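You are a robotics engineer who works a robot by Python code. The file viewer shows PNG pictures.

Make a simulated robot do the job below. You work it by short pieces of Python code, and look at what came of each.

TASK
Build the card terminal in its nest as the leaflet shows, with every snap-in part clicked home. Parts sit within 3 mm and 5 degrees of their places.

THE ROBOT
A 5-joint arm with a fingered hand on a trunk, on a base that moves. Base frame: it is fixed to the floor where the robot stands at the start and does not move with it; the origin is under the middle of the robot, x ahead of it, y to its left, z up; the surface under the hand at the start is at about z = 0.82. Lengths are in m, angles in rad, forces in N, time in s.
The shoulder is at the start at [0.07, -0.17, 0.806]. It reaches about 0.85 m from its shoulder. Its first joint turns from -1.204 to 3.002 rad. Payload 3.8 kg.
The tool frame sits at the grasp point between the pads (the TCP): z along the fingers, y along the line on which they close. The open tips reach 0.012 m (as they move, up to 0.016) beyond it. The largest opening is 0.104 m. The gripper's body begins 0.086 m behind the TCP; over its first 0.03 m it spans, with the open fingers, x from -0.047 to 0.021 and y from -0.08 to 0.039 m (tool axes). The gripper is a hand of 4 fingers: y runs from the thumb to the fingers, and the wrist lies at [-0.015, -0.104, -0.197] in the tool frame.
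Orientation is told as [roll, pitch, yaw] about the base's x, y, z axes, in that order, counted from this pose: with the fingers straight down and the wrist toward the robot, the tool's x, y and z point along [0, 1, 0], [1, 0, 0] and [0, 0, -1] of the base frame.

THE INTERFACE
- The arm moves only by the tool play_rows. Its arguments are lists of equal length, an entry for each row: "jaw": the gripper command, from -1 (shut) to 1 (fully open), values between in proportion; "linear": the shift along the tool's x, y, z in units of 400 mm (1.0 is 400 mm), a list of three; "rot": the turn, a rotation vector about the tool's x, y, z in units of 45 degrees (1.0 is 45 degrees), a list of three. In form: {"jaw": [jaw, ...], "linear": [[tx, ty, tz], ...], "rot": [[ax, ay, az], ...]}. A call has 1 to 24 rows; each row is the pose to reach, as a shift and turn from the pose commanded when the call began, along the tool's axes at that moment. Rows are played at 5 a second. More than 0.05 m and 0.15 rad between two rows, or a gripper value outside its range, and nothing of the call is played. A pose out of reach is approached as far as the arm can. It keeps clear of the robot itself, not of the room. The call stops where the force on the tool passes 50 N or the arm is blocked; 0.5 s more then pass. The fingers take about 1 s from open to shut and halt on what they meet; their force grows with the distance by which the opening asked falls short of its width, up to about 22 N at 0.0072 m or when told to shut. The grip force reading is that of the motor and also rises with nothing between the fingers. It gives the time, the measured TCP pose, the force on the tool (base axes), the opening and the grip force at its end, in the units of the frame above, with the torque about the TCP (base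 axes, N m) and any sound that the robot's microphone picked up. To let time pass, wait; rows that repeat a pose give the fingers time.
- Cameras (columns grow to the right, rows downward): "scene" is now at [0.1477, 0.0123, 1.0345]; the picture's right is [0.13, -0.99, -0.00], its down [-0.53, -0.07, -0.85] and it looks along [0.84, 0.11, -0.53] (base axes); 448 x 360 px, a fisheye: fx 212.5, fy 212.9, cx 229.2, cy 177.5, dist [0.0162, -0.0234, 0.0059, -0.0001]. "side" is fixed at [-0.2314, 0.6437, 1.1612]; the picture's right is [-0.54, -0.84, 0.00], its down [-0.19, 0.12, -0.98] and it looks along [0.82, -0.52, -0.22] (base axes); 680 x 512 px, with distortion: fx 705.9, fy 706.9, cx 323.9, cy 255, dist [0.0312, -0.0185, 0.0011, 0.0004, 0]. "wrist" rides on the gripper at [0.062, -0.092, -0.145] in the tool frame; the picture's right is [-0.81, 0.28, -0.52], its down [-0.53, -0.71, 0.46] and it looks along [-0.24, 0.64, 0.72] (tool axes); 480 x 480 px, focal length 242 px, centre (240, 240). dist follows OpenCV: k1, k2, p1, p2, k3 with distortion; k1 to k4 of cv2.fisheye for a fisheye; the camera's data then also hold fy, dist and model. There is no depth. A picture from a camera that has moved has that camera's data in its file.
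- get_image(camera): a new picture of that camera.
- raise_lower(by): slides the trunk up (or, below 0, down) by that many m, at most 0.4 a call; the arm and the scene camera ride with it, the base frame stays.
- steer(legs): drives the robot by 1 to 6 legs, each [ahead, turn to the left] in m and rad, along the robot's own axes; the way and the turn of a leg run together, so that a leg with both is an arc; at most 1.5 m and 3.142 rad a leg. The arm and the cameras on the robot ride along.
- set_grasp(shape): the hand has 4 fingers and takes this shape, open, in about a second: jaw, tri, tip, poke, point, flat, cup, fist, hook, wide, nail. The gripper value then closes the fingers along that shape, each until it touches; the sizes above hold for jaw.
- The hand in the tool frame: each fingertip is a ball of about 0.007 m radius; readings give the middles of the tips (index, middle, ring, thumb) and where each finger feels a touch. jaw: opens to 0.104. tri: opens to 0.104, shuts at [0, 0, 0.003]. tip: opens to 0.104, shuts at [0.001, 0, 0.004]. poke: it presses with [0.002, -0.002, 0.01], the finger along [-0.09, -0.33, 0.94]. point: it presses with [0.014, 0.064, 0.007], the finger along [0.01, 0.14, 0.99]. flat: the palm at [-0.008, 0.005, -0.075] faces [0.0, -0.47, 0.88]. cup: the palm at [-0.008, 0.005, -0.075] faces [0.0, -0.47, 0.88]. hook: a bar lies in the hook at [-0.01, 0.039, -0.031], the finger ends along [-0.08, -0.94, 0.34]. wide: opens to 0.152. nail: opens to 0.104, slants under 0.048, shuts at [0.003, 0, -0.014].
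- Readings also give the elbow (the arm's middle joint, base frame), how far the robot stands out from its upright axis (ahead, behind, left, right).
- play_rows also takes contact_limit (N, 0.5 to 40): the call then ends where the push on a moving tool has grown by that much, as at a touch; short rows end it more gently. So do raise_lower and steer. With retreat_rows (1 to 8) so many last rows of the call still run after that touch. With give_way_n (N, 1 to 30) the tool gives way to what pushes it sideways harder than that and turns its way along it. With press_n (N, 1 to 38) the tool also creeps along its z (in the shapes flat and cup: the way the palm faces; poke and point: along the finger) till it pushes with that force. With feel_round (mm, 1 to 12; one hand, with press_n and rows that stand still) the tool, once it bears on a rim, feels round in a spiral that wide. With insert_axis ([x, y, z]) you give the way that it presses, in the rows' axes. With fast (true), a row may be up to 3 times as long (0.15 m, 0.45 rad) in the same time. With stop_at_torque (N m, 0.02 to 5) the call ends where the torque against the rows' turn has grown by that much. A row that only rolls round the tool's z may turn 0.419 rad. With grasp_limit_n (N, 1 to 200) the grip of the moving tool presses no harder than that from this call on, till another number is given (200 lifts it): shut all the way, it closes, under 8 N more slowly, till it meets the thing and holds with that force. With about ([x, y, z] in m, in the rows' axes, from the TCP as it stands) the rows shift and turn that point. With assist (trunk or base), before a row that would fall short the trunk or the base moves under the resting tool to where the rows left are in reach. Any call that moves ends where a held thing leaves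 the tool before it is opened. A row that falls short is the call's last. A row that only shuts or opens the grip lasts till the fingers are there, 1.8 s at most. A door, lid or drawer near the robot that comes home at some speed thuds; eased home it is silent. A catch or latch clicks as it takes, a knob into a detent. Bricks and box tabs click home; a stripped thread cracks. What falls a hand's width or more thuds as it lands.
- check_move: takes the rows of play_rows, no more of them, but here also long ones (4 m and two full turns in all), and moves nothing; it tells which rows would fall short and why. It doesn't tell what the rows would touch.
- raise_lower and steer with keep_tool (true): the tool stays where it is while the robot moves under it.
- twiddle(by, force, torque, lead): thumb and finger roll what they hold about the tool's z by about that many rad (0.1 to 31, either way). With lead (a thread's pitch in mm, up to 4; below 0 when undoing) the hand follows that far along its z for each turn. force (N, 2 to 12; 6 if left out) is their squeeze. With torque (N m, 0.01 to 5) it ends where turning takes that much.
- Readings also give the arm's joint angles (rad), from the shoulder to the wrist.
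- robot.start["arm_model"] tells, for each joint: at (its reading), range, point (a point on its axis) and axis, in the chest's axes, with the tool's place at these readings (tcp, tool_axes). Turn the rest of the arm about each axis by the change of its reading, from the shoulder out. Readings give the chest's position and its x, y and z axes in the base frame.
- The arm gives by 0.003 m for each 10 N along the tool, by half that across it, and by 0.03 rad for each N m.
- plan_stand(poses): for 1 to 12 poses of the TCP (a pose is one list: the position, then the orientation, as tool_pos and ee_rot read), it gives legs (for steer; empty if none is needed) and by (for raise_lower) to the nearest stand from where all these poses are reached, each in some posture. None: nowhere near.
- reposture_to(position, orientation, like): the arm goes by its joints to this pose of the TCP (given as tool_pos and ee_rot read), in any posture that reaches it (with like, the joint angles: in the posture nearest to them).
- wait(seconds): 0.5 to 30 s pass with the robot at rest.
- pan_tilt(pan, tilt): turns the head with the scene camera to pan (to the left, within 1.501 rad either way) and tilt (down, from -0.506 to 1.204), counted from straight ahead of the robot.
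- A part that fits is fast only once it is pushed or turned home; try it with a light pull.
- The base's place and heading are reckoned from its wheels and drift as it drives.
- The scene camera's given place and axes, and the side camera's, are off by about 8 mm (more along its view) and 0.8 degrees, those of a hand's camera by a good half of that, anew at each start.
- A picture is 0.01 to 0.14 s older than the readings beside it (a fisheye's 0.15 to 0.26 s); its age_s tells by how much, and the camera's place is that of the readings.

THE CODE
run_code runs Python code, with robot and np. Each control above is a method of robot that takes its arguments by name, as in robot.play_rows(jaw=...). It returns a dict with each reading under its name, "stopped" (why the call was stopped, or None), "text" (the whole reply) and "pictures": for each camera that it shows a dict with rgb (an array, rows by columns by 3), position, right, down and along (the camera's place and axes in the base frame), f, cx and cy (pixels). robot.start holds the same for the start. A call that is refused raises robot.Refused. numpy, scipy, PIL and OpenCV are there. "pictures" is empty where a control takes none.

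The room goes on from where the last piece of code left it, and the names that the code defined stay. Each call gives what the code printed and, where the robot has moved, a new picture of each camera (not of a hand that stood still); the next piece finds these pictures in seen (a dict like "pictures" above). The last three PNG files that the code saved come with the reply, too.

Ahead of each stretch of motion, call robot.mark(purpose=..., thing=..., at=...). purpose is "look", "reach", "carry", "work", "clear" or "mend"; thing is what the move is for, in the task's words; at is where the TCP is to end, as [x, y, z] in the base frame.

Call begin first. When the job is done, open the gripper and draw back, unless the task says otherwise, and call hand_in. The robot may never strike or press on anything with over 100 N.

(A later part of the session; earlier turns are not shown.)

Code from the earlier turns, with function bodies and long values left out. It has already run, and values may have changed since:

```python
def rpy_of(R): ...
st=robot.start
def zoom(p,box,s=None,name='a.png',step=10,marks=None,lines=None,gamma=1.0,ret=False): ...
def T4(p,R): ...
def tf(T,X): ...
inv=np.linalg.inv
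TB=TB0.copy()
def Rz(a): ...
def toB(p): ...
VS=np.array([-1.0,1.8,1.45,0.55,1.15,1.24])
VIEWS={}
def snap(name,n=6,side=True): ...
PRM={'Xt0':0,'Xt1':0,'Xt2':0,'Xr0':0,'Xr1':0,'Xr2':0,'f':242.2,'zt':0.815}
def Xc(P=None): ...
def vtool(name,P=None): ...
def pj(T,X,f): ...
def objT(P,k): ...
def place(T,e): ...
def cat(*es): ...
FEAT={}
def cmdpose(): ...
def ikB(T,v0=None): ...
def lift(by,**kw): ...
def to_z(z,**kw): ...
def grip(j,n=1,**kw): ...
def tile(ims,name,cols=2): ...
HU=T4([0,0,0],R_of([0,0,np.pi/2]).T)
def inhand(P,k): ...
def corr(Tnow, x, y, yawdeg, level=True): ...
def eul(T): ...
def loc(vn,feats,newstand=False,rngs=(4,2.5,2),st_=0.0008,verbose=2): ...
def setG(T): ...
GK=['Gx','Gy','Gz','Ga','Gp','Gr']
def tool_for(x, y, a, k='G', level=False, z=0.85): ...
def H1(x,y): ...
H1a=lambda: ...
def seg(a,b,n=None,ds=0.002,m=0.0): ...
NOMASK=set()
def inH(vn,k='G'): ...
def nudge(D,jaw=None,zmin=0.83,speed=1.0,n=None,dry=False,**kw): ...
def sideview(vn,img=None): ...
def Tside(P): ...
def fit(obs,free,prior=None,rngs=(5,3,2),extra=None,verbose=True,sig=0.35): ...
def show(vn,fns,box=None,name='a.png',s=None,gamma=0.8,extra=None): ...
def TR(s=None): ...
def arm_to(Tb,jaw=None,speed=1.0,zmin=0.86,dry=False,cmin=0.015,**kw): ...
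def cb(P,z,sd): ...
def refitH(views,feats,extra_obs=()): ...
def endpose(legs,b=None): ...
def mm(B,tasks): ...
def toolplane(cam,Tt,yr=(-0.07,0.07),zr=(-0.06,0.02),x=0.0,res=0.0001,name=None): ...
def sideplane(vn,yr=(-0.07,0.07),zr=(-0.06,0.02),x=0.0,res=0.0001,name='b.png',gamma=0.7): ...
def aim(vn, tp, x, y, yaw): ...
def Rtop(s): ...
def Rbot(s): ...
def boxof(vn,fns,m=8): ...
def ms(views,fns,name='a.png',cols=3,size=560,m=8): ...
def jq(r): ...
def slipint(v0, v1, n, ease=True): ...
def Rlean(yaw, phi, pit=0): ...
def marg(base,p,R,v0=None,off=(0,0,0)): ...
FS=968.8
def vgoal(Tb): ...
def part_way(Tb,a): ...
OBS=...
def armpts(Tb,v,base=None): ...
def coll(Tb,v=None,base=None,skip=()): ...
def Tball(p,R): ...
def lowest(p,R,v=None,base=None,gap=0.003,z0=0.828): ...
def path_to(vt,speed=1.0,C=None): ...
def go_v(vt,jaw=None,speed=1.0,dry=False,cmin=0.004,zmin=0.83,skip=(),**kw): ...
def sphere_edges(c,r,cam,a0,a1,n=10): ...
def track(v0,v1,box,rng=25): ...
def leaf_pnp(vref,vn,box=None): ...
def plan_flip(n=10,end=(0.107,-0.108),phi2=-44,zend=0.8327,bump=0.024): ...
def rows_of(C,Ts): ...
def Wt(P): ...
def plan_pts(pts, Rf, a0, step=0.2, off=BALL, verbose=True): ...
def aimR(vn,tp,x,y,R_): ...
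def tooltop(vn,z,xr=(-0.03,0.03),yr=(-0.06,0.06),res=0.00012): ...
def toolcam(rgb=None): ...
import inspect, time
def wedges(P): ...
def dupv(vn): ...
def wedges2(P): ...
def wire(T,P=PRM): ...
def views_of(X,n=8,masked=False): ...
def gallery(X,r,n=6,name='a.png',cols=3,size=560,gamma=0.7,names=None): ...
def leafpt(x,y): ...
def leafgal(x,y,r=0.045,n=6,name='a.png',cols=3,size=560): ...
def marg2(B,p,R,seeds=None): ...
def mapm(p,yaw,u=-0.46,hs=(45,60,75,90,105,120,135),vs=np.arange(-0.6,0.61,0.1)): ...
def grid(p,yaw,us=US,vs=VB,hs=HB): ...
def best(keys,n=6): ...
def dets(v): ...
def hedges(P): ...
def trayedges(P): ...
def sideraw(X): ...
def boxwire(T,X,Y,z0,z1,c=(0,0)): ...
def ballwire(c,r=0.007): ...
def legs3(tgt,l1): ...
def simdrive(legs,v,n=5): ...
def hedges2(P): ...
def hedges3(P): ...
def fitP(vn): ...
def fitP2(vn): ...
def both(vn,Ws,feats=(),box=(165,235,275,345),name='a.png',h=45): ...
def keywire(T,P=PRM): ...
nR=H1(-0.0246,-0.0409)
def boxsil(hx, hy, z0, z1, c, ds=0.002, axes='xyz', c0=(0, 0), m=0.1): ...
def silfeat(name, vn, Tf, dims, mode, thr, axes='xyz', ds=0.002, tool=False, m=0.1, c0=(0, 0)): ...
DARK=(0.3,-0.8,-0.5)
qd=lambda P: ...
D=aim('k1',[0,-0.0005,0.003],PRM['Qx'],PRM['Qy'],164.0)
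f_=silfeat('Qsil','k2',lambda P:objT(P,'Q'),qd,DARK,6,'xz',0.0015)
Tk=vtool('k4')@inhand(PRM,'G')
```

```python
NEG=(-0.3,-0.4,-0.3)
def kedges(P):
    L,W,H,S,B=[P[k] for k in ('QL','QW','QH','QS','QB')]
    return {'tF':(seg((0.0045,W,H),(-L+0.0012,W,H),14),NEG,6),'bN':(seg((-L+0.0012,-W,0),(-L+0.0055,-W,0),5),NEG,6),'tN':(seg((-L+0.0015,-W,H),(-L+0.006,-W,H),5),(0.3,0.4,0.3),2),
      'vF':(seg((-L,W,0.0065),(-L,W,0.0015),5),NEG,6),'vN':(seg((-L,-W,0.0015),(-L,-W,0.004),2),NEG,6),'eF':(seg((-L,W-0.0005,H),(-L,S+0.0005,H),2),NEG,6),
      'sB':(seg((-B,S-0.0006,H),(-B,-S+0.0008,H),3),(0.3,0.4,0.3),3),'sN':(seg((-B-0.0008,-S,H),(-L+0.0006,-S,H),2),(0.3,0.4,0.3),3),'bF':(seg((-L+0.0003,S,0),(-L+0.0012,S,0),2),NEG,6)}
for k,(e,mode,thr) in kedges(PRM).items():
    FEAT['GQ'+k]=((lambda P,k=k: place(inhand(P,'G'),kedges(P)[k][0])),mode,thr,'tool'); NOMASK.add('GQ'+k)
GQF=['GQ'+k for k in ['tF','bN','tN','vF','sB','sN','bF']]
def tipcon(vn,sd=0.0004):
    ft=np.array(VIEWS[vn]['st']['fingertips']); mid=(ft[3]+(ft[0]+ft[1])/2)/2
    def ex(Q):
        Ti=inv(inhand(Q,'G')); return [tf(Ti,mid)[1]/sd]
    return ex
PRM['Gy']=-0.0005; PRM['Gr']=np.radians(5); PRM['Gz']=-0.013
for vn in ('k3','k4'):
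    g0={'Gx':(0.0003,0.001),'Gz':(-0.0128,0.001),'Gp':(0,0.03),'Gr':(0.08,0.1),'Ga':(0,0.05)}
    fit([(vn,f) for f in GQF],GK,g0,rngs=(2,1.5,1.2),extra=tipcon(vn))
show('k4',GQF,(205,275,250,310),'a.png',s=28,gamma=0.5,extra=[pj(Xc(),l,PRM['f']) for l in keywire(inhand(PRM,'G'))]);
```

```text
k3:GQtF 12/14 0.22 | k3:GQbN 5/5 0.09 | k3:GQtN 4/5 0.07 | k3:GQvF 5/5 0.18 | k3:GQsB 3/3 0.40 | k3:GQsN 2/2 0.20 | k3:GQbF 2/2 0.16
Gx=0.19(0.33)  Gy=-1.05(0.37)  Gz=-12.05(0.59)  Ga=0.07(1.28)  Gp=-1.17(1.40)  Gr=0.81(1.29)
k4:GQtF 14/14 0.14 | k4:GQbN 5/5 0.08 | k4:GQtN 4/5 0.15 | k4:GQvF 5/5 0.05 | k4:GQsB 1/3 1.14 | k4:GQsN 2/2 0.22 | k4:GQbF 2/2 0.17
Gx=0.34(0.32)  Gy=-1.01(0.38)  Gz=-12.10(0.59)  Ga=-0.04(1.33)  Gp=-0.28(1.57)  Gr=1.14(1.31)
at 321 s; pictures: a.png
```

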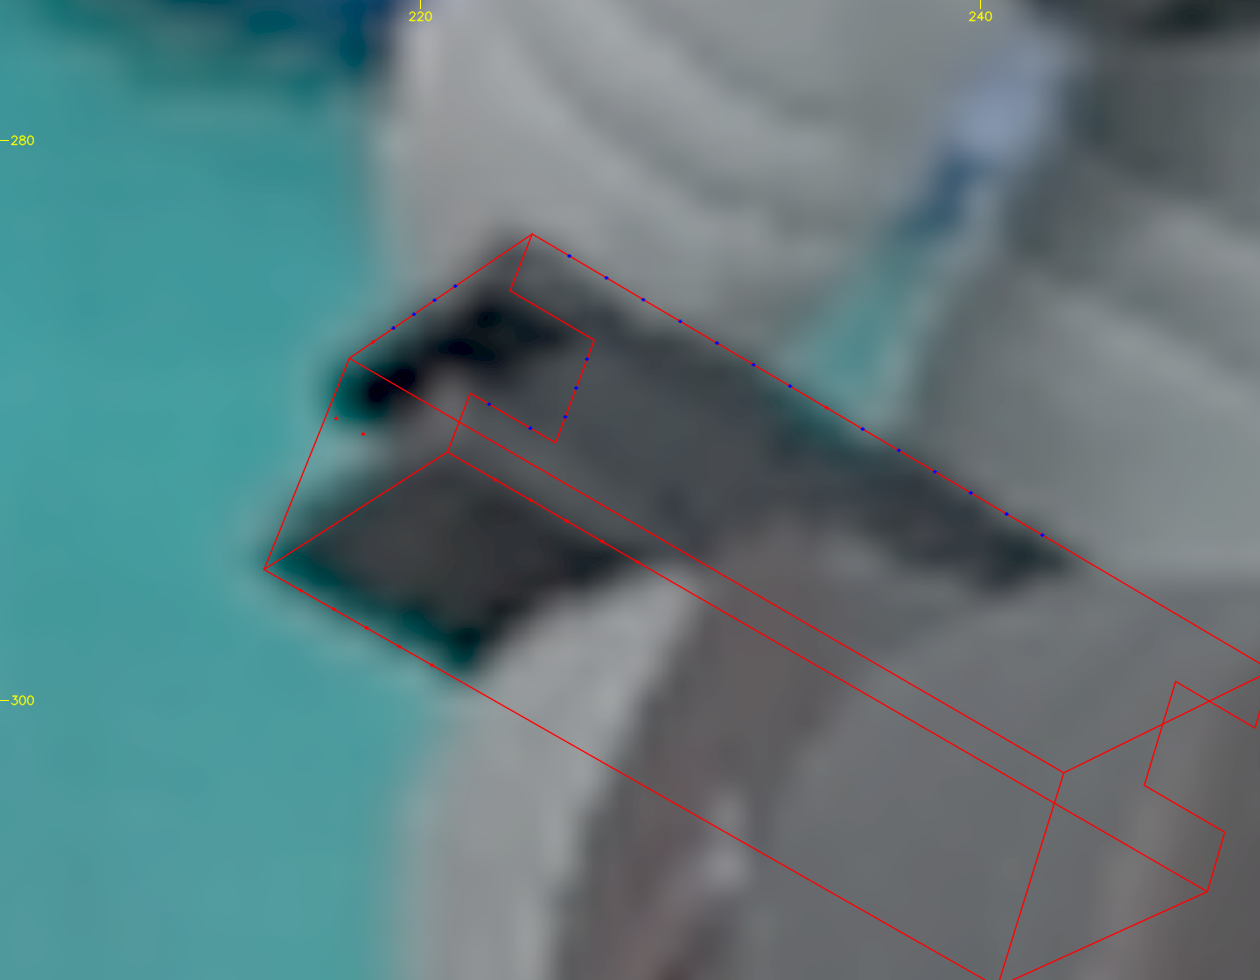

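```python
del OBS['key1']
Tg=tool_for(nR[0],nR[1],H1a(),level=False,z=0.86); print(np.degrees(rpy_of(Tg[:3,:3])))
vt=ikB(inv(TB)@Tg,VS); print(vt.round(2))
go_v(vt,speed=0.8)
to_z(0.872)
snap('k5',n=10); sideview('k5')
HL3=['rim1i','C1top','B1lab','nR','sNR','nNr']
loc('k5',HL3,st_=0.002,rngs=(4,2.5,2))
show('k5',HL3+GQF,(60,130,330,400),'a.png')
```

```text
[ 0.      0.     89.6064]
[-0.89  2.25  1.8  -0.17  2.18  1.19]
rows 15 z min 0.8709 max 0.9045 end 0.9045 (0.0198, 'housing', 0) every row is in reach
t 324.6 stop None | tcp [-24.  -38.9 905.4] rpy [-0.06 -0.23 89.99] | F [-0.8, -0.2, 0.3] M [0.0, -0.03, 0.02] | w 0.0038 gf 4.8 | base [-451.9 -522.6] 85.1 chest 1.2215
   >> touch: [[0.0088, 0.0022, 0.0041], [-0.0098, 0.0019, 0.0037], -, [-0.0002, -0.0055, 0.0027]]
   >> joints allow a turn about the tool's z of: [0.0, 0.0]
t 325.6 stop None | tcp [-24.7 -38.9 873.1] rpy [ 0.   -0.11 89.82] | F [-0.6, 0.0, -0.3] M [0.0, -0.03, 0.02] | w 0.0038 gf 3.8 | base [-451.9 -522.5] 85.09 chest 1.1892
   >> touch: [[0.0091, 0.0018, 0.0041], [-0.0087, 0.0022, 0.0045], -, [-0.0007, -0.0054, 0.0031]]
k5:rim1i 47/78 0.33 | k5:C1top 56/56 0.69 | k5:B1lab 4/40 0.99 | k5:nR 30/30 0.29 | k5:sNR 10/10 0.55 | k5:nNr 8/8 0.29
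k5.t0=-0.46(0.09)  k5.t1=1.29(0.14)  k5.t2=-1.12(0.26)  k5.r0=0.01(0.08)  k5.r1=0.01(0.08)  k5.r2=0.02(0.06)
at 326 s; pictures: scene, wrist, side, a.png
```

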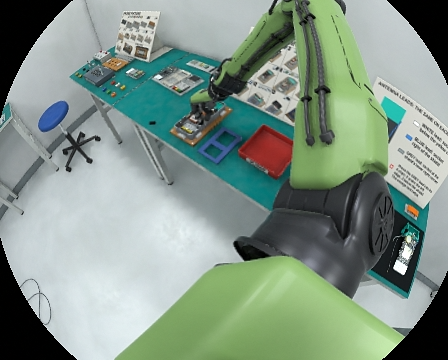

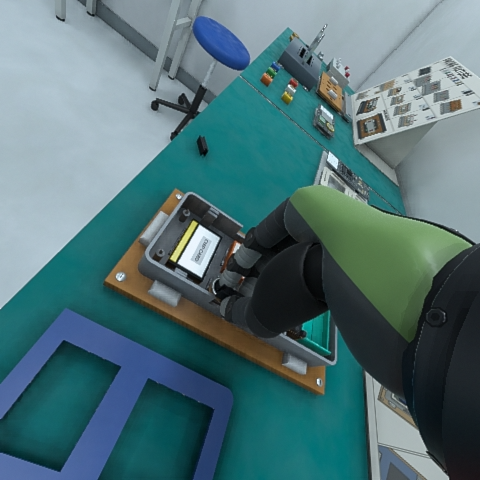

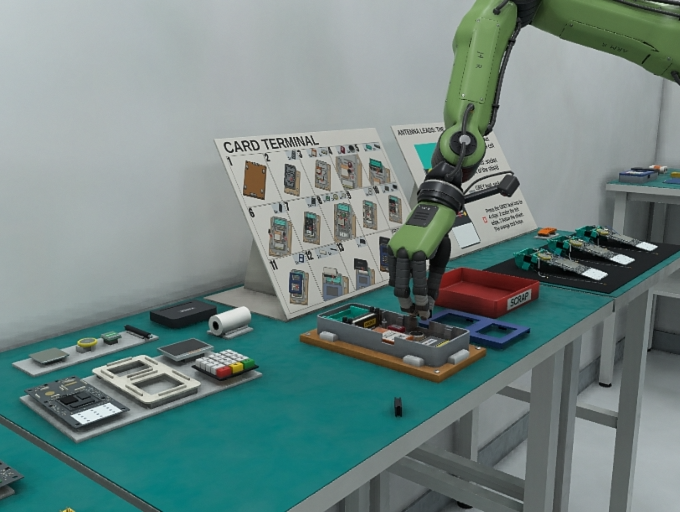

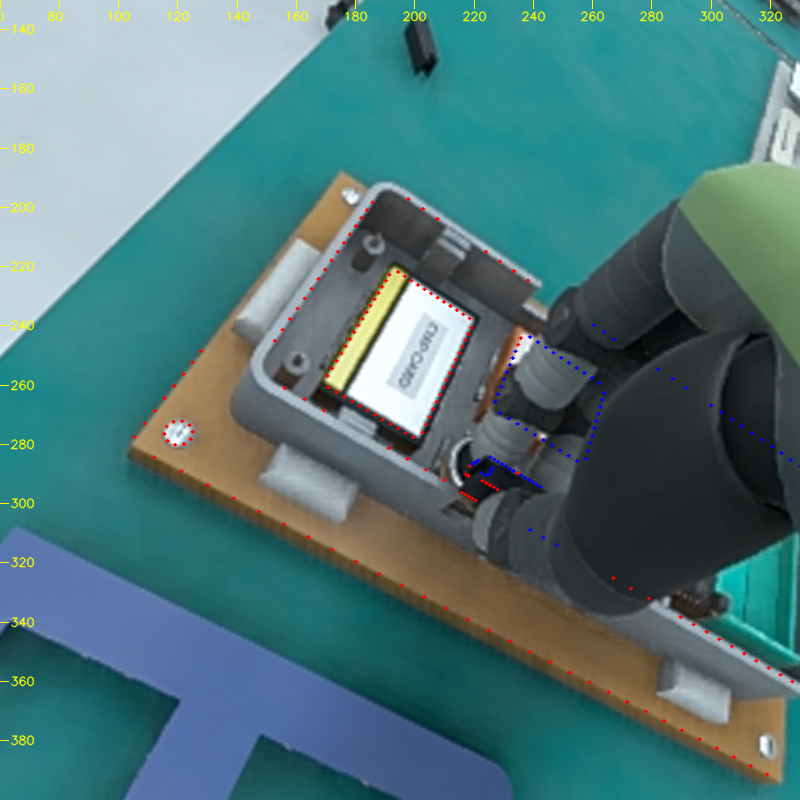

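```python
PRM.update({'Nu0':-0.0346,'Nu1':-0.0147,'Nvi':0.0397,'Nvo':0.0421,'Nsz':0.0147})
def TH(P=PRM): return T4([P['H1x'],P['H1y'],P['Nz']],Rz(P['H1a']))
def notchwire(sg):
    u0,u1,vi,vo,sz=[PRM[k] for k in ('Nu0','Nu1','Nvi','Nvo','Nsz')]; L=[]
    for v in (vi*sg,vo*sg): L.append([(u0-0.015,v,0.026),(u0,v,0.026),(u0,v,sz),(u1,v,sz),(u1,v,0.026),(u1+0.015,v,0.026)])
    for u in (u0,u1): L.append([(u,vi*sg,0.026),(u,vo*sg,0.026)])
    return [tf(TH(),np.array(l)) for l in L]
def keyview(vn,sg,name='a.png',Tk=None):
    Tk=vtool(vn)@inhand(PRM,'G') if Tk is None else Tk; C_=vtool(vn)@Xc()
    a=zoom(VIEWS[vn],(195,268,250,318),16,None,5,gamma=0.5,ret=True,lines=[pj(C_,l,PRM['f']) for l in keywire(Tk)]+[(pj(C_,l,PRM['f']),(0,255,0)) for l in notchwire(sg)])
    Ls=[pj(Tside(PRM),l,FS) for l in keywire(Tk)]; c=np.vstack(Ls).mean(0)
    b=zoom(VIEWS[vn+'s'],(c[0]-27,c[1]-20,c[0]+27,c[1]+30),16,None,5,gamma=0.5,ret=True,lines=Ls+[(pj(Tside(PRM),l,FS),(0,255,0)) for l in notchwire(sg)])
    a0=zoom(VIEWS[vn],(195,268,250,318),16,None,5,gamma=0.5,ret=True); b0=zoom(VIEWS[vn+'s'],(c[0]-27,c[1]-20,c[0]+27,c[1]+30),16,None,5,gamma=0.5,ret=True)
    tile([a,b,a0,b0],name)
G4={k:PRM[k] for k in GK}
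def fitQ(vn,feats=('GQtF',)):
    g0={k:(PRM[k],s_) for k,s_ in zip(GK,(0.0004,0.001,0.0003,0.04,0.01,0.02))}
    fit([(vn,f) for f in feats],GK,g0,rngs=(1.5,1.2),extra=tipcon(vn,0.0006)); return inH(vn)
Tk=fitQ('k5'); keyview('k5',-1); print(st['fingertips'])
```

```text
k5:GQtF 14/14 0.15
Gx=0.34(0.40)  Gy=-1.17(0.28)  Gz=-12.08(0.29)  Ga=0.92(1.36)  Gp=-0.32(0.57)  Gr=1.17(1.13)
part in housing frame [-24.51 -38.96  30.42] mm [ 1.3  -0.31  1.2 ] deg
[[0.0097, 0.0082, 0.004], [-0.009, 0.0079, 0.0035], [-0.0255, -0.0055, -0.0626], [-0.0004, -0.0111, 0.0026]]
at 326 s; pictures: a.png
```

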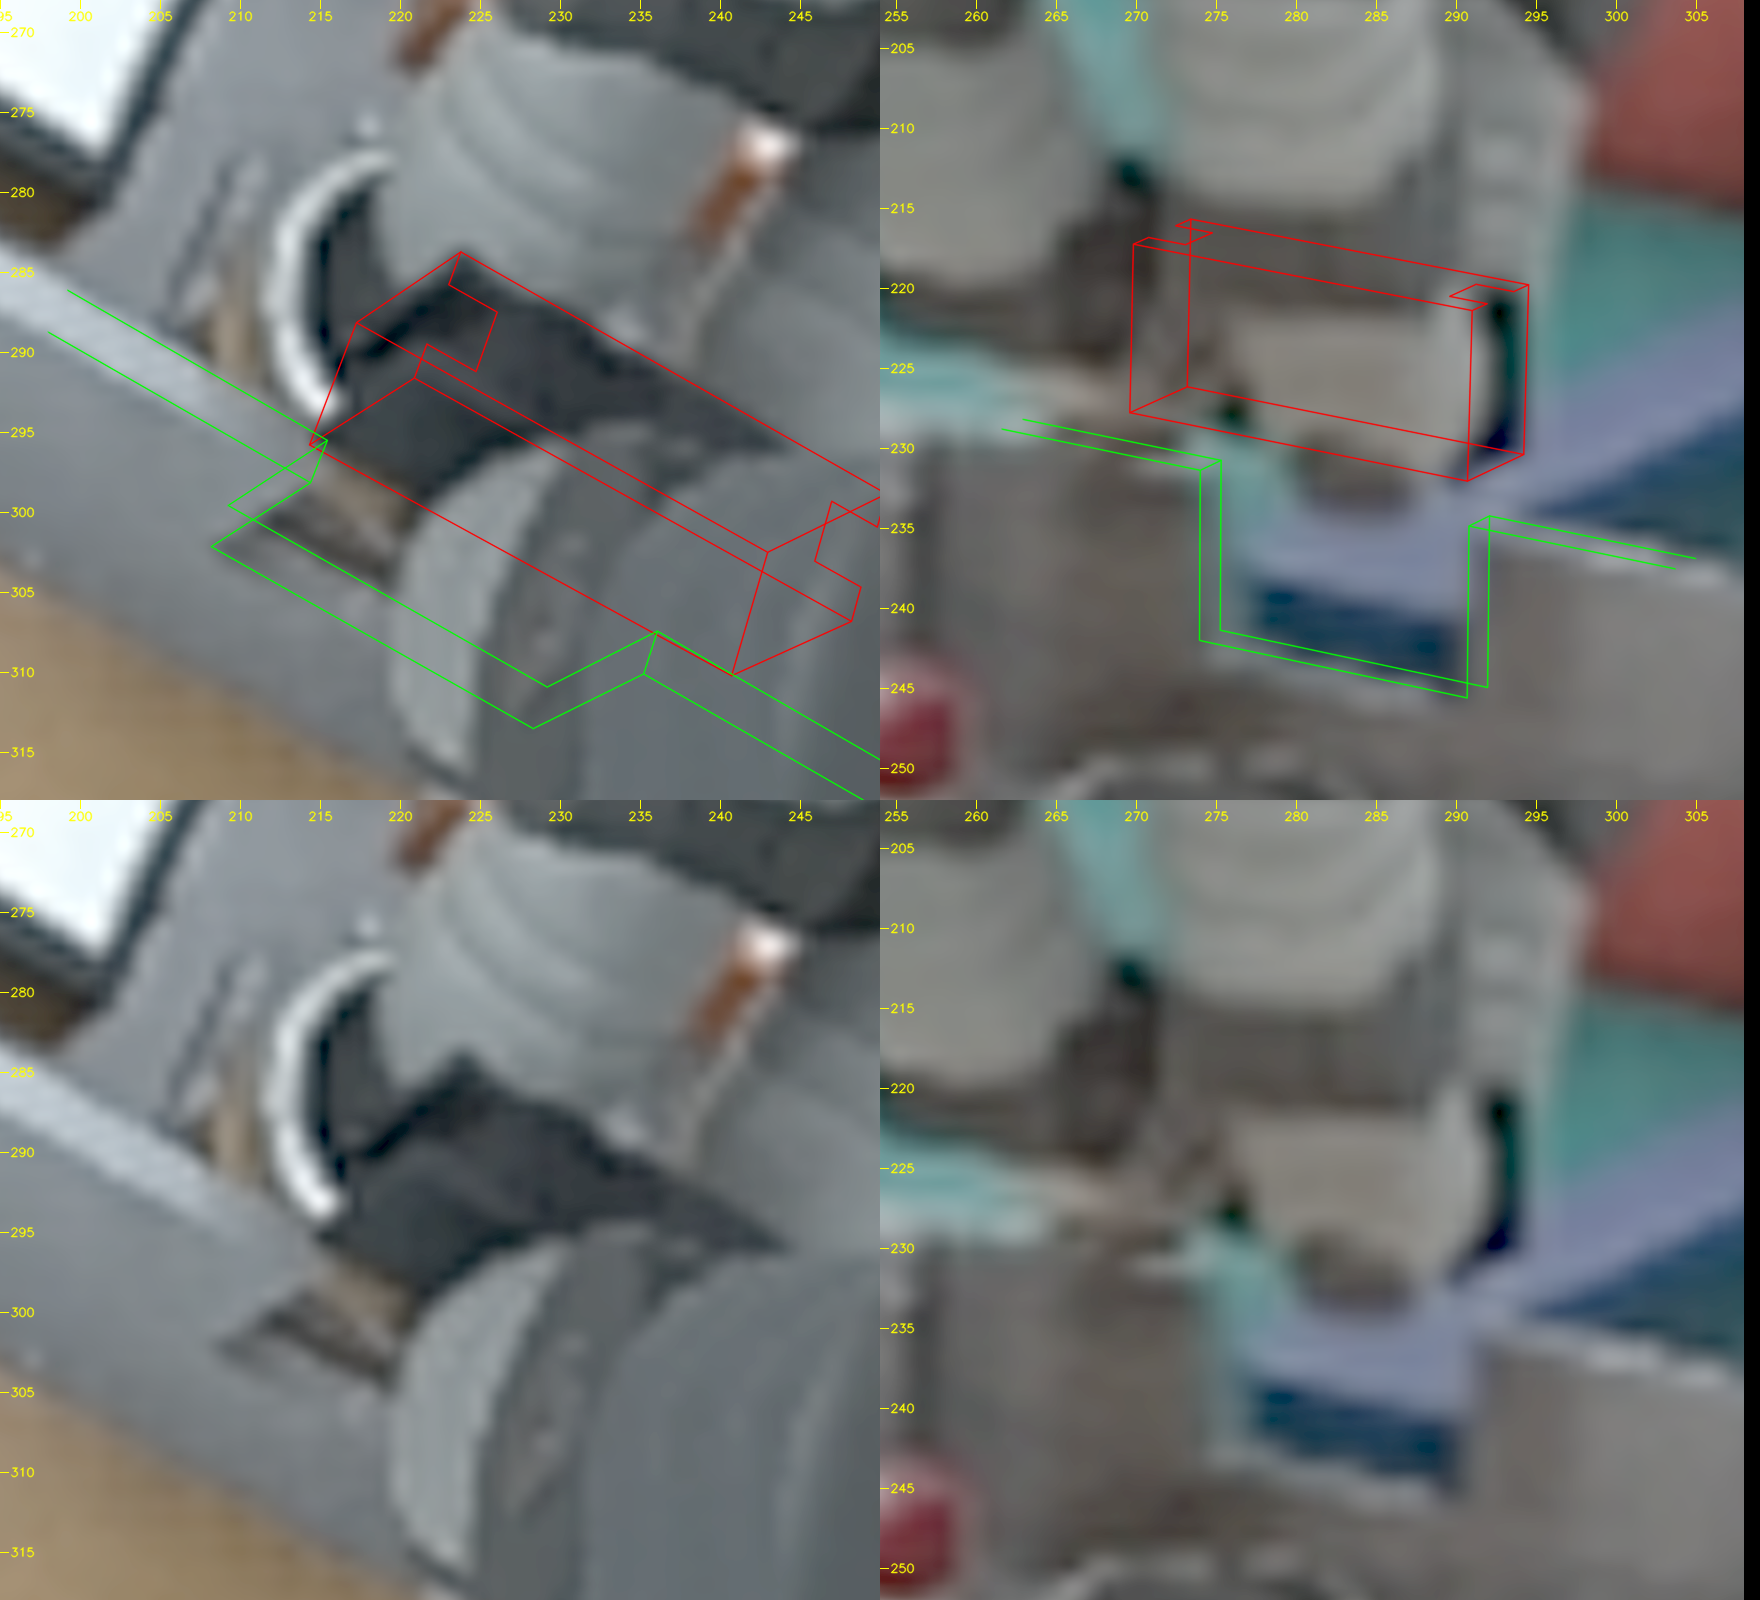

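```python
PRM['Nvc']=0.0409
def wallfeat(sg,rngs_):
    def f(P):
        return place(TH(P),cat(*[seg((a,sg*P['Nvc'],0.026),(b,sg*P['Nvc'],0.026),max(3,int(abs(b-a)/0.002))) for a,b in rngs_]))
    return (f,'ridge',3)
FEAT['wR']=wallfeat(-1,[(-0.088,-0.074),(-0.059,-0.042),(0.045,0.08)])
fit([('k5','wR')],['Nvc'],rngs=(2,1.5))
PRM['Ga']=np.radians(0.4); Tk=inH('k5')
nR=H1(-0.02465,-PRM['Nvc'])
D=corr(Tk,nR[0],nR[1],H1a(),level=False); dz=nudge(D,dry=True)
```

```text
k5:wR 31/31 0.34
Nvc=40.72(0.12)
part in housing frame [-24.51 -38.96  30.42] mm [ 1.3  -0.31  0.67] deg
nudge mm [-0.17 -1.76 -2.64] chest off 1.9
at 326 s; pictures: scene, wrist, side
```

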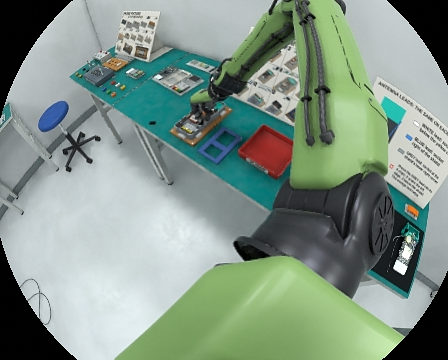

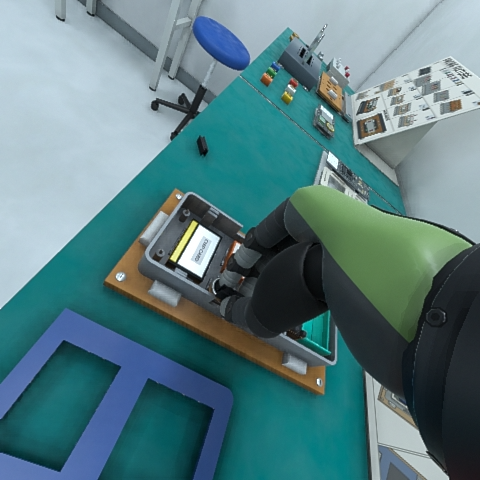

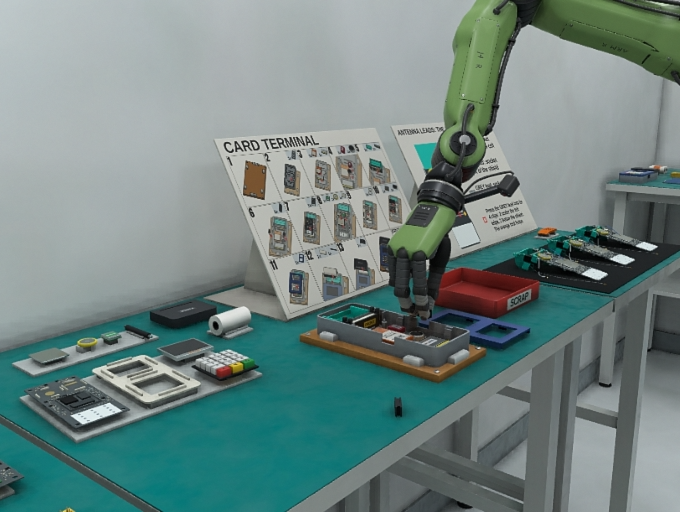

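```python
nudge(D,n=1)
snap('k6',n=10); sideview('k6')
HL3=['rim1i','C1top','nR','sNR','nNr','wR']
loc('k6',HL3,st_=0.002,rngs=(3,2,1.5))
Tk=fitQ('k6'); keyview('k6',-1); print(st['fingertips'])
```

```text
nudge mm [-0.17 -1.76 -2.64] chest off 1.9
t 326.1 stop None | tcp [-23.5 -41.7 868.5] rpy [ 0.11 -0.29 88.84] | F [-0.4, 0.4, 0.6] M [-0.01, -0.01, 0.02] | w 0.0038 gf 4.4 | base [-451.8 -522.6] 85.09 chest 1.1892
   >> touch: [[0.0091, 0.0031, 0.0038], [-0.0093, 0.002, 0.0045], -, [0.0001, -0.0054, 0.0027]]
   >> joints allow a turn about the tool's z of: [0.0, 0.0]
k6:rim1i 43/78 0.19 | k6:C1top 56/56 0.76 | k6:nR 30/30 0.48 | k6:sNR 9/10 0.43 | k6:nNr 8/8 0.17 | k6:wR 31/31 0.20
k6.t0=-1.41(0.09)  k6.t1=1.72(0.15)  k6.t2=0.50(0.28)  k6.r0=-0.03(0.08)  k6.r1=-0.02(0.07)  k6.r2=0.08(0.05)
k6:GQtF 14/14 0.14
Gx=0.34(0.40)  Gy=-1.19(0.28)  Gz=-12.06(0.29)  Ga=0.84(1.36)  Gp=-0.33(0.57)  Gr=1.17(1.13)
part in housing frame [-24.25 -41.31  27.46] mm [ 1.43 -0.24  0.19] deg
[[0.0097, 0.0082, 0.004], [-0.009, 0.0079, 0.0035], [-0.0255, -0.0055, -0.0626], [-0.0004, -0.0111, 0.0026]]
at 326 s; pictures: scene, wrist, side, a.png
```

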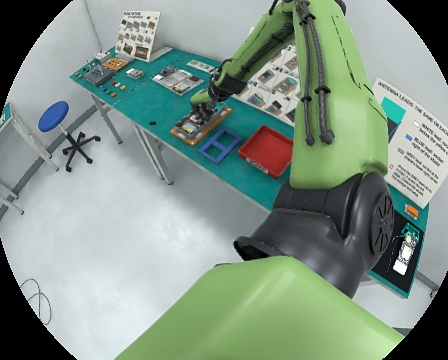

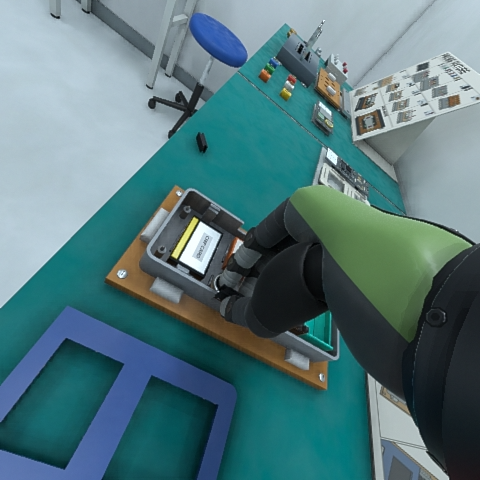

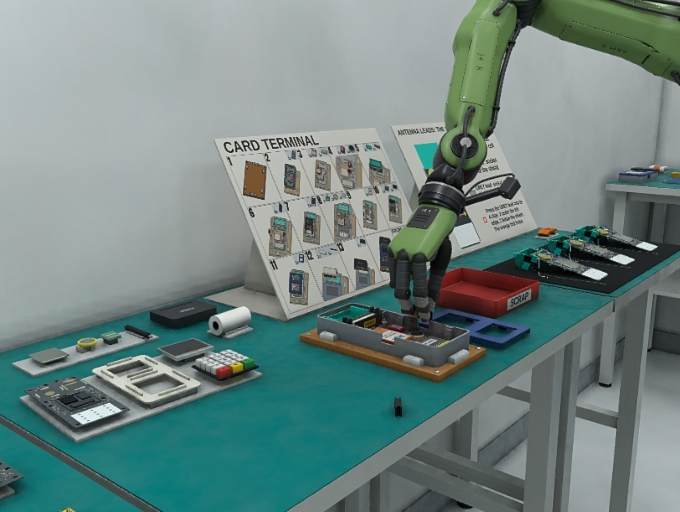

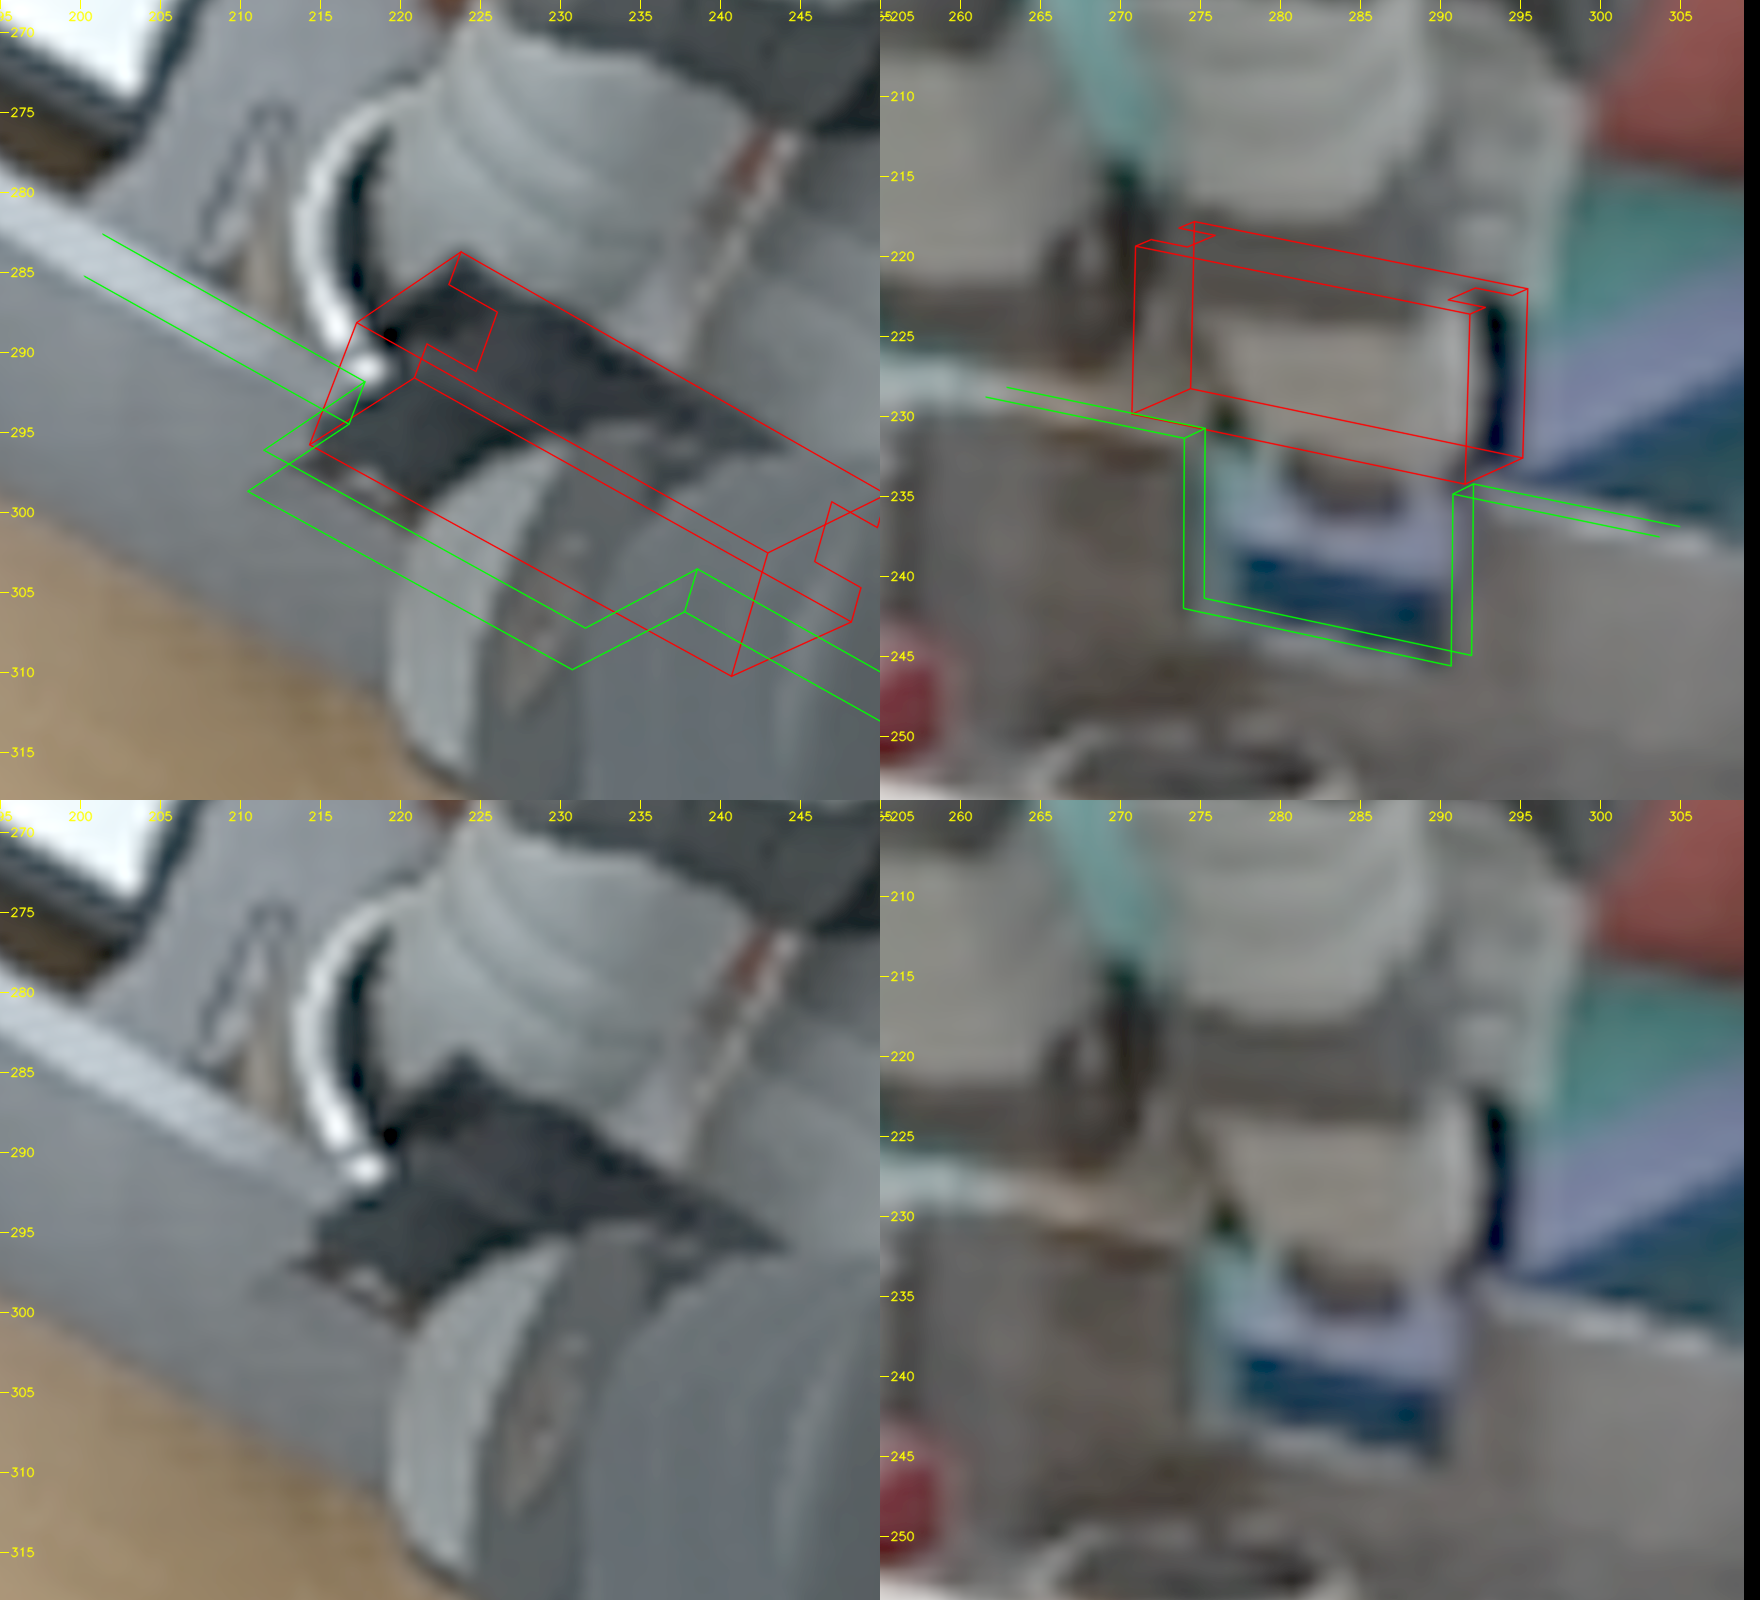

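```python
D=T4([-0.0004,0.00045,0],np.eye(3)); nudge(D,n=1)
snap('k7',n=10); sideview('k7')
loc('k7',HL3,st_=0.002,rngs=(3,2,1.5))
Tk=fitQ('k7',('GQtF','GQbN')); keyview('k7',-1); print(st['fingertips'])
```

```text
nudge mm [-0.4   0.45  0.37] chest off 1.5
t 326.4 stop None | tcp [-23.4 -41.6 868.5] rpy [ 0.11 -0.29 88.84] | F [-0.3, 0.0, 0.4] M [-0.02, 0.03, -0.03] | w 0.0038 gf 4.3 | base [-451.8 -522.6] 85.08 chest 1.1892
   >> touch: [[0.0093, 0.0014, 0.0034], [-0.0084, 0.0018, 0.0037], -, [0.0004, -0.0053, 0.0032]]
   >> joints allow a turn about the tool's z of: [0.0, 0.0]
k7:rim1i 43/78 0.23 | k7:C1top 56/56 0.73 | k7:nR 29/30 0.39 | k7:sNR 9/10 0.44 | k7:nNr 8/8 0.20 | k7:wR 31/31 0.26
k7.t0=-0.90(0.09)  k7.t1=1.34(0.15)  k7.t2=-0.14(0.28)  k7.r0=-0.02(0.08)  k7.r1=0.04(0.07)  k7.r2=-0.05(0.05)
k7:GQtF 14/14 0.20 | k7:GQbN 5/5 0.69
Gx=0.34(0.40)  Gy=-1.33(0.27)  Gz=-12.02(0.29)  Ga=1.88(1.32)  Gp=-0.36(0.57)  Gr=0.50(1.08)
part in housing frame [-23.72 -41.74  26.86] mm [ 0.77 -0.21  1.11] deg
[[0.0097, 0.0082, 0.004], [-0.009, 0.0079, 0.0035], [-0.0255, -0.0055, -0.0626], [-0.0004, -0.0111, 0.0026]]
at 326 s; pictures: scene, wrist, side, a.png
```

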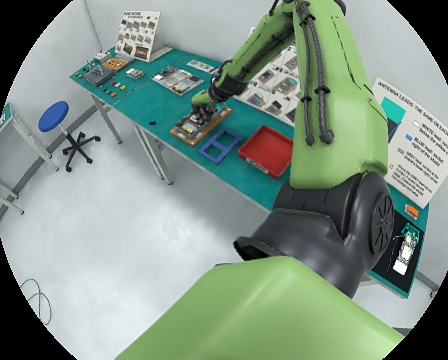

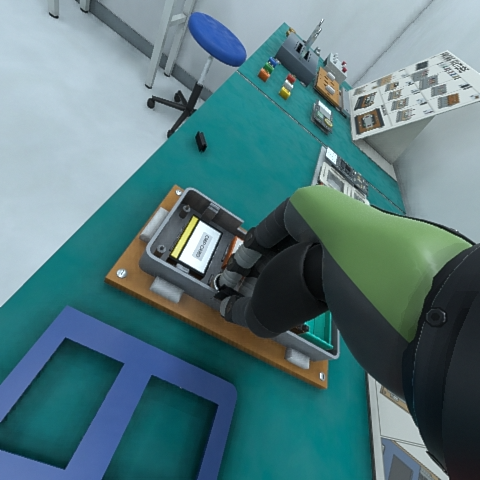

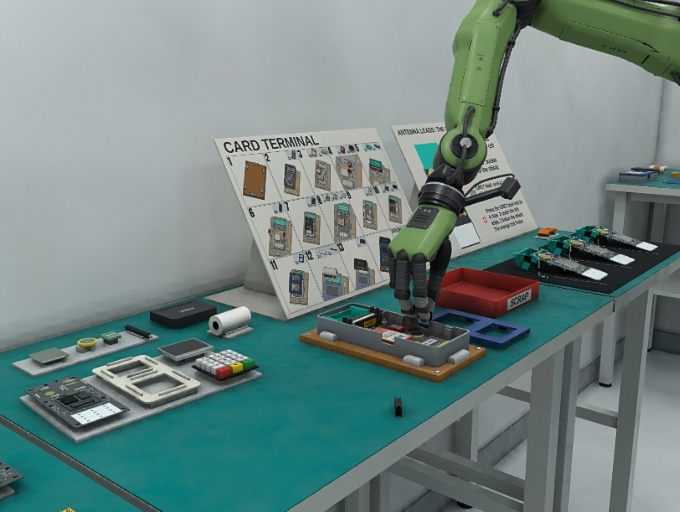

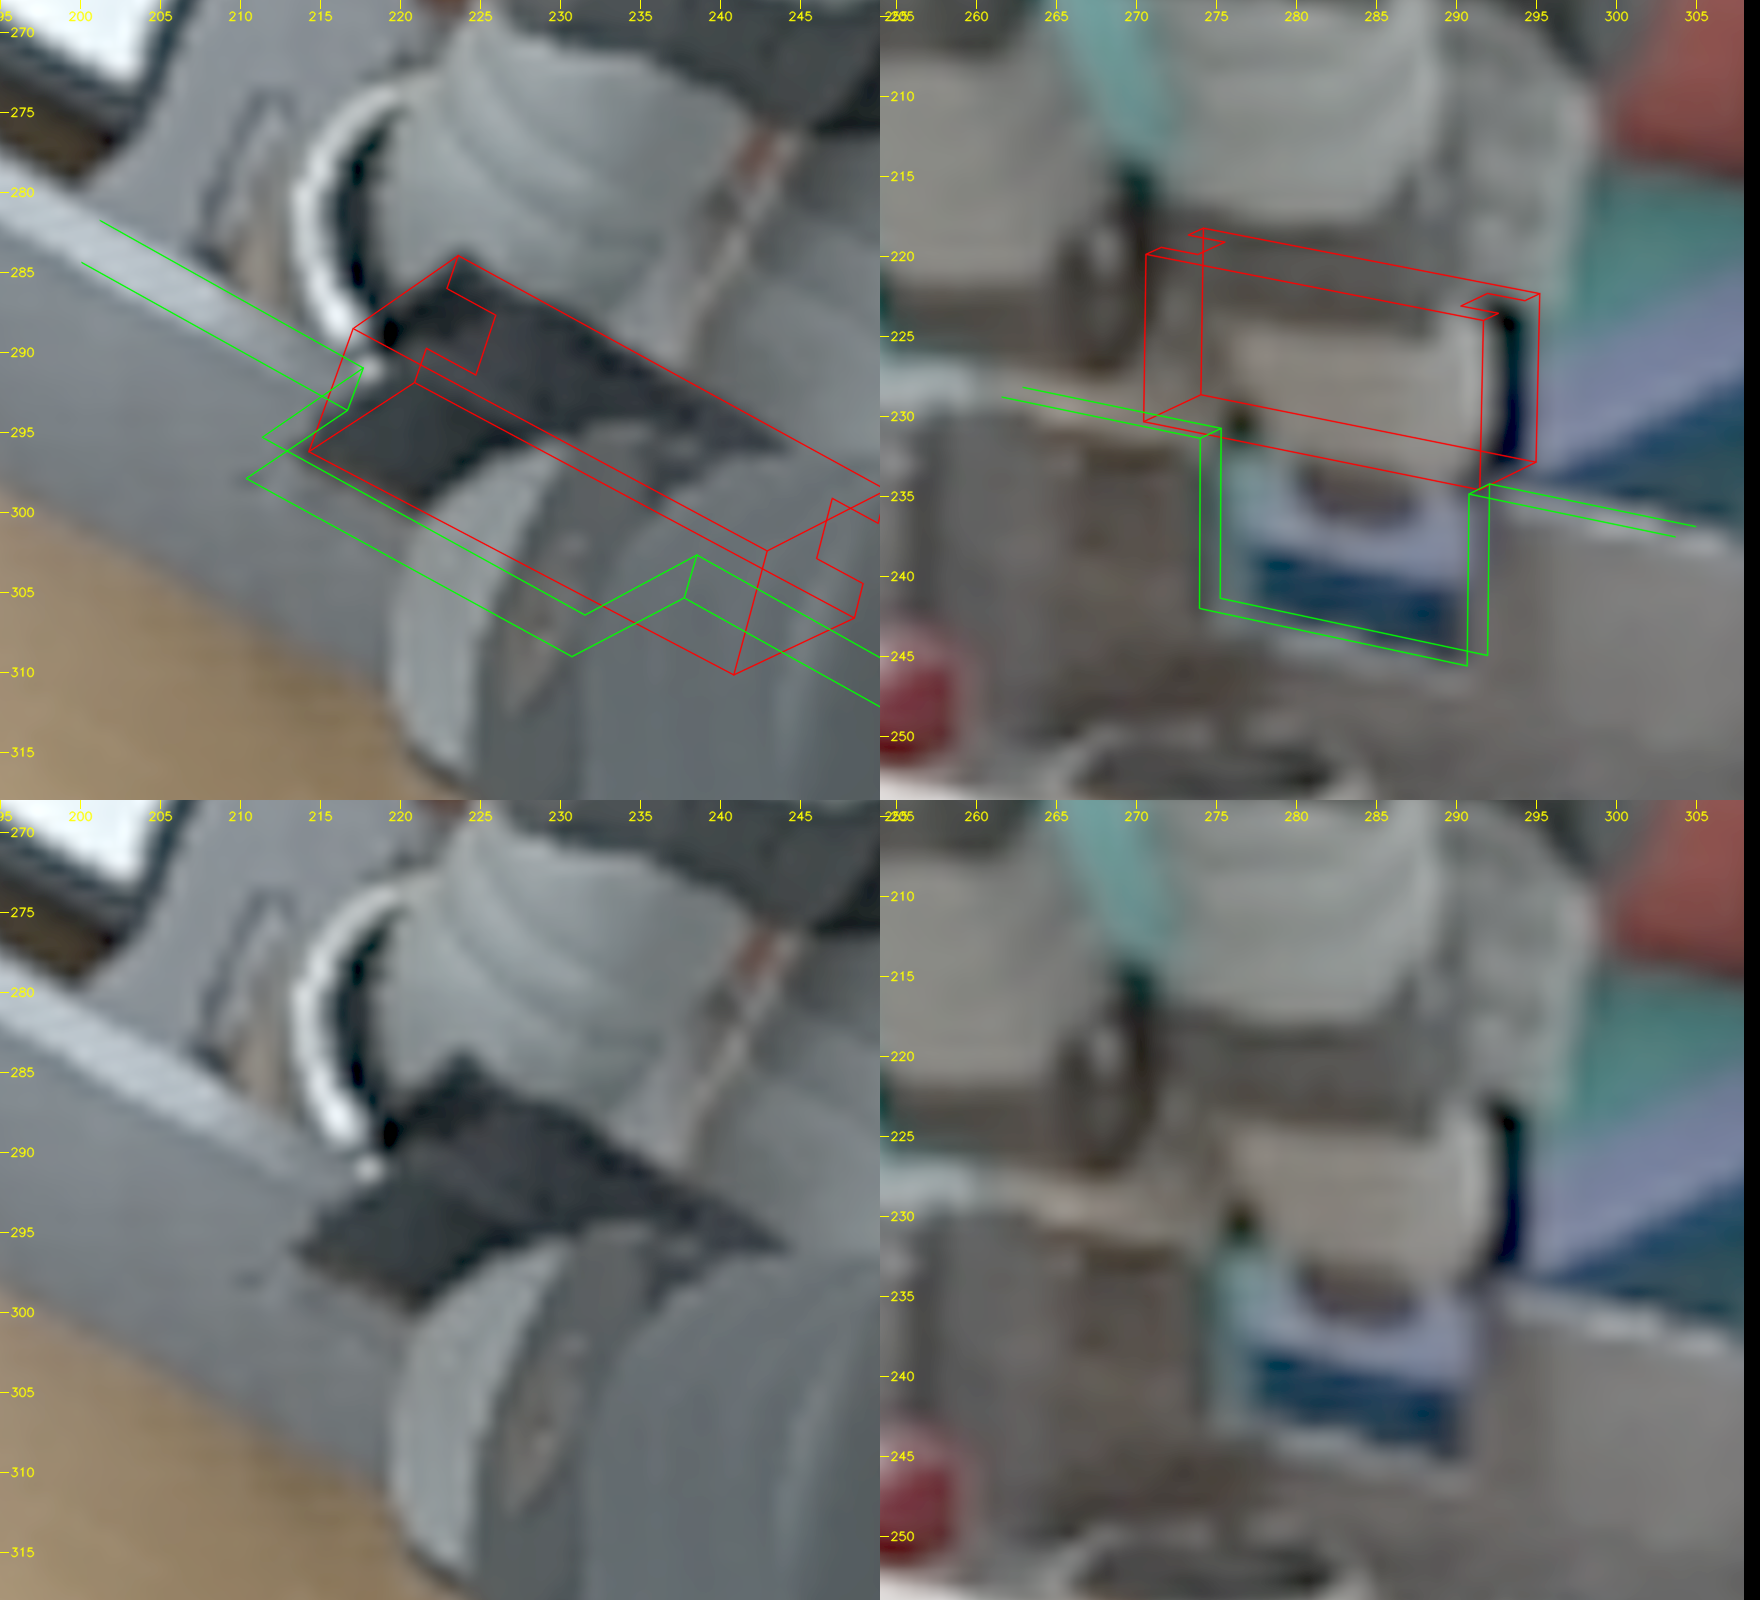

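```python
print('cmd',eul(TB@cmdpose())); print('vis',eul(vtool('k7')))
PRM.update({'Gy':-0.0012,'Ga':np.radians(0.7),'Gr':np.radians(1.1)})
D=T4([-0.0008,0.0009,0],np.eye(3)); nudge(D,n=2)
time.sleep(1.0)
snap('k8',n=10); sideview('k8')
loc('k8',HL3,st_=0.002,rngs=(3,2,1.5))
Tk=fitQ('k8',('GQtF',)); keyview('k8',-1); print('cmd',eul(TB@cmdpose())); print('vis',eul(vtool('k8')))
```

```text
cmd [-25.4  -40.63 869.29] mm [179.93  -0.02 178.97] deg
vis [-24.33 -40.28 868.35] mm [179.73  -0.16 178.79] deg
nudge mm [-0.8   0.9   0.75] chest off 0.8
t 327.0 stop None | tcp [-24.8 -39.8 870.4] rpy [-0.   -0.29 88.84] | F [0.0, 0.4, 0.1] M [0.0, 0.0, 0.0] | w 0.0038 gf 4.2 | base [-451.9 -522.6] 85.08 chest 1.1892
   >> touch: [[0.0092, 0.0017, 0.0034], [-0.0086, 0.0018, 0.0034], -, [0.0, -0.0049, 0.0037]]
   >> joints allow a turn about the tool's z of: [0.0, 0.0]
k8:rim1i 44/78 0.25 | k8:C1top 56/56 0.72 | k8:nR 30/30 0.36 | k8:sNR 10/10 0.59 | k8:nNr 8/8 0.27 | k8:wR 31/31 0.29
k8.t0=-0.07(0.09)  k8.t1=0.63(0.14)  k8.t2=-1.27(0.27)  k8.r0=-0.02(0.08)  k8.r1=0.07(0.07)  k8.r2=-0.08(0.05)
k8:GQtF 14/14 0.13
Gx=0.34(0.40)  Gy=-1.22(0.28)  Gz=-12.00(0.29)  Ga=0.95(1.35)  Gp=-0.36(0.57)  Gr=1.10(1.13)
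part in housing frame [-24.26 -40.56  27.64] mm [ 1.37 -0.3   0.15] deg
cmd [-26.22 -40.07 870.37] mm [179.95  -0.03 178.97] deg
vis [-24.88 -39.21 869.12] mm [179.73  -0.07 178.76] deg
at 327 s; pictures: scene, wrist, side, a.png
```

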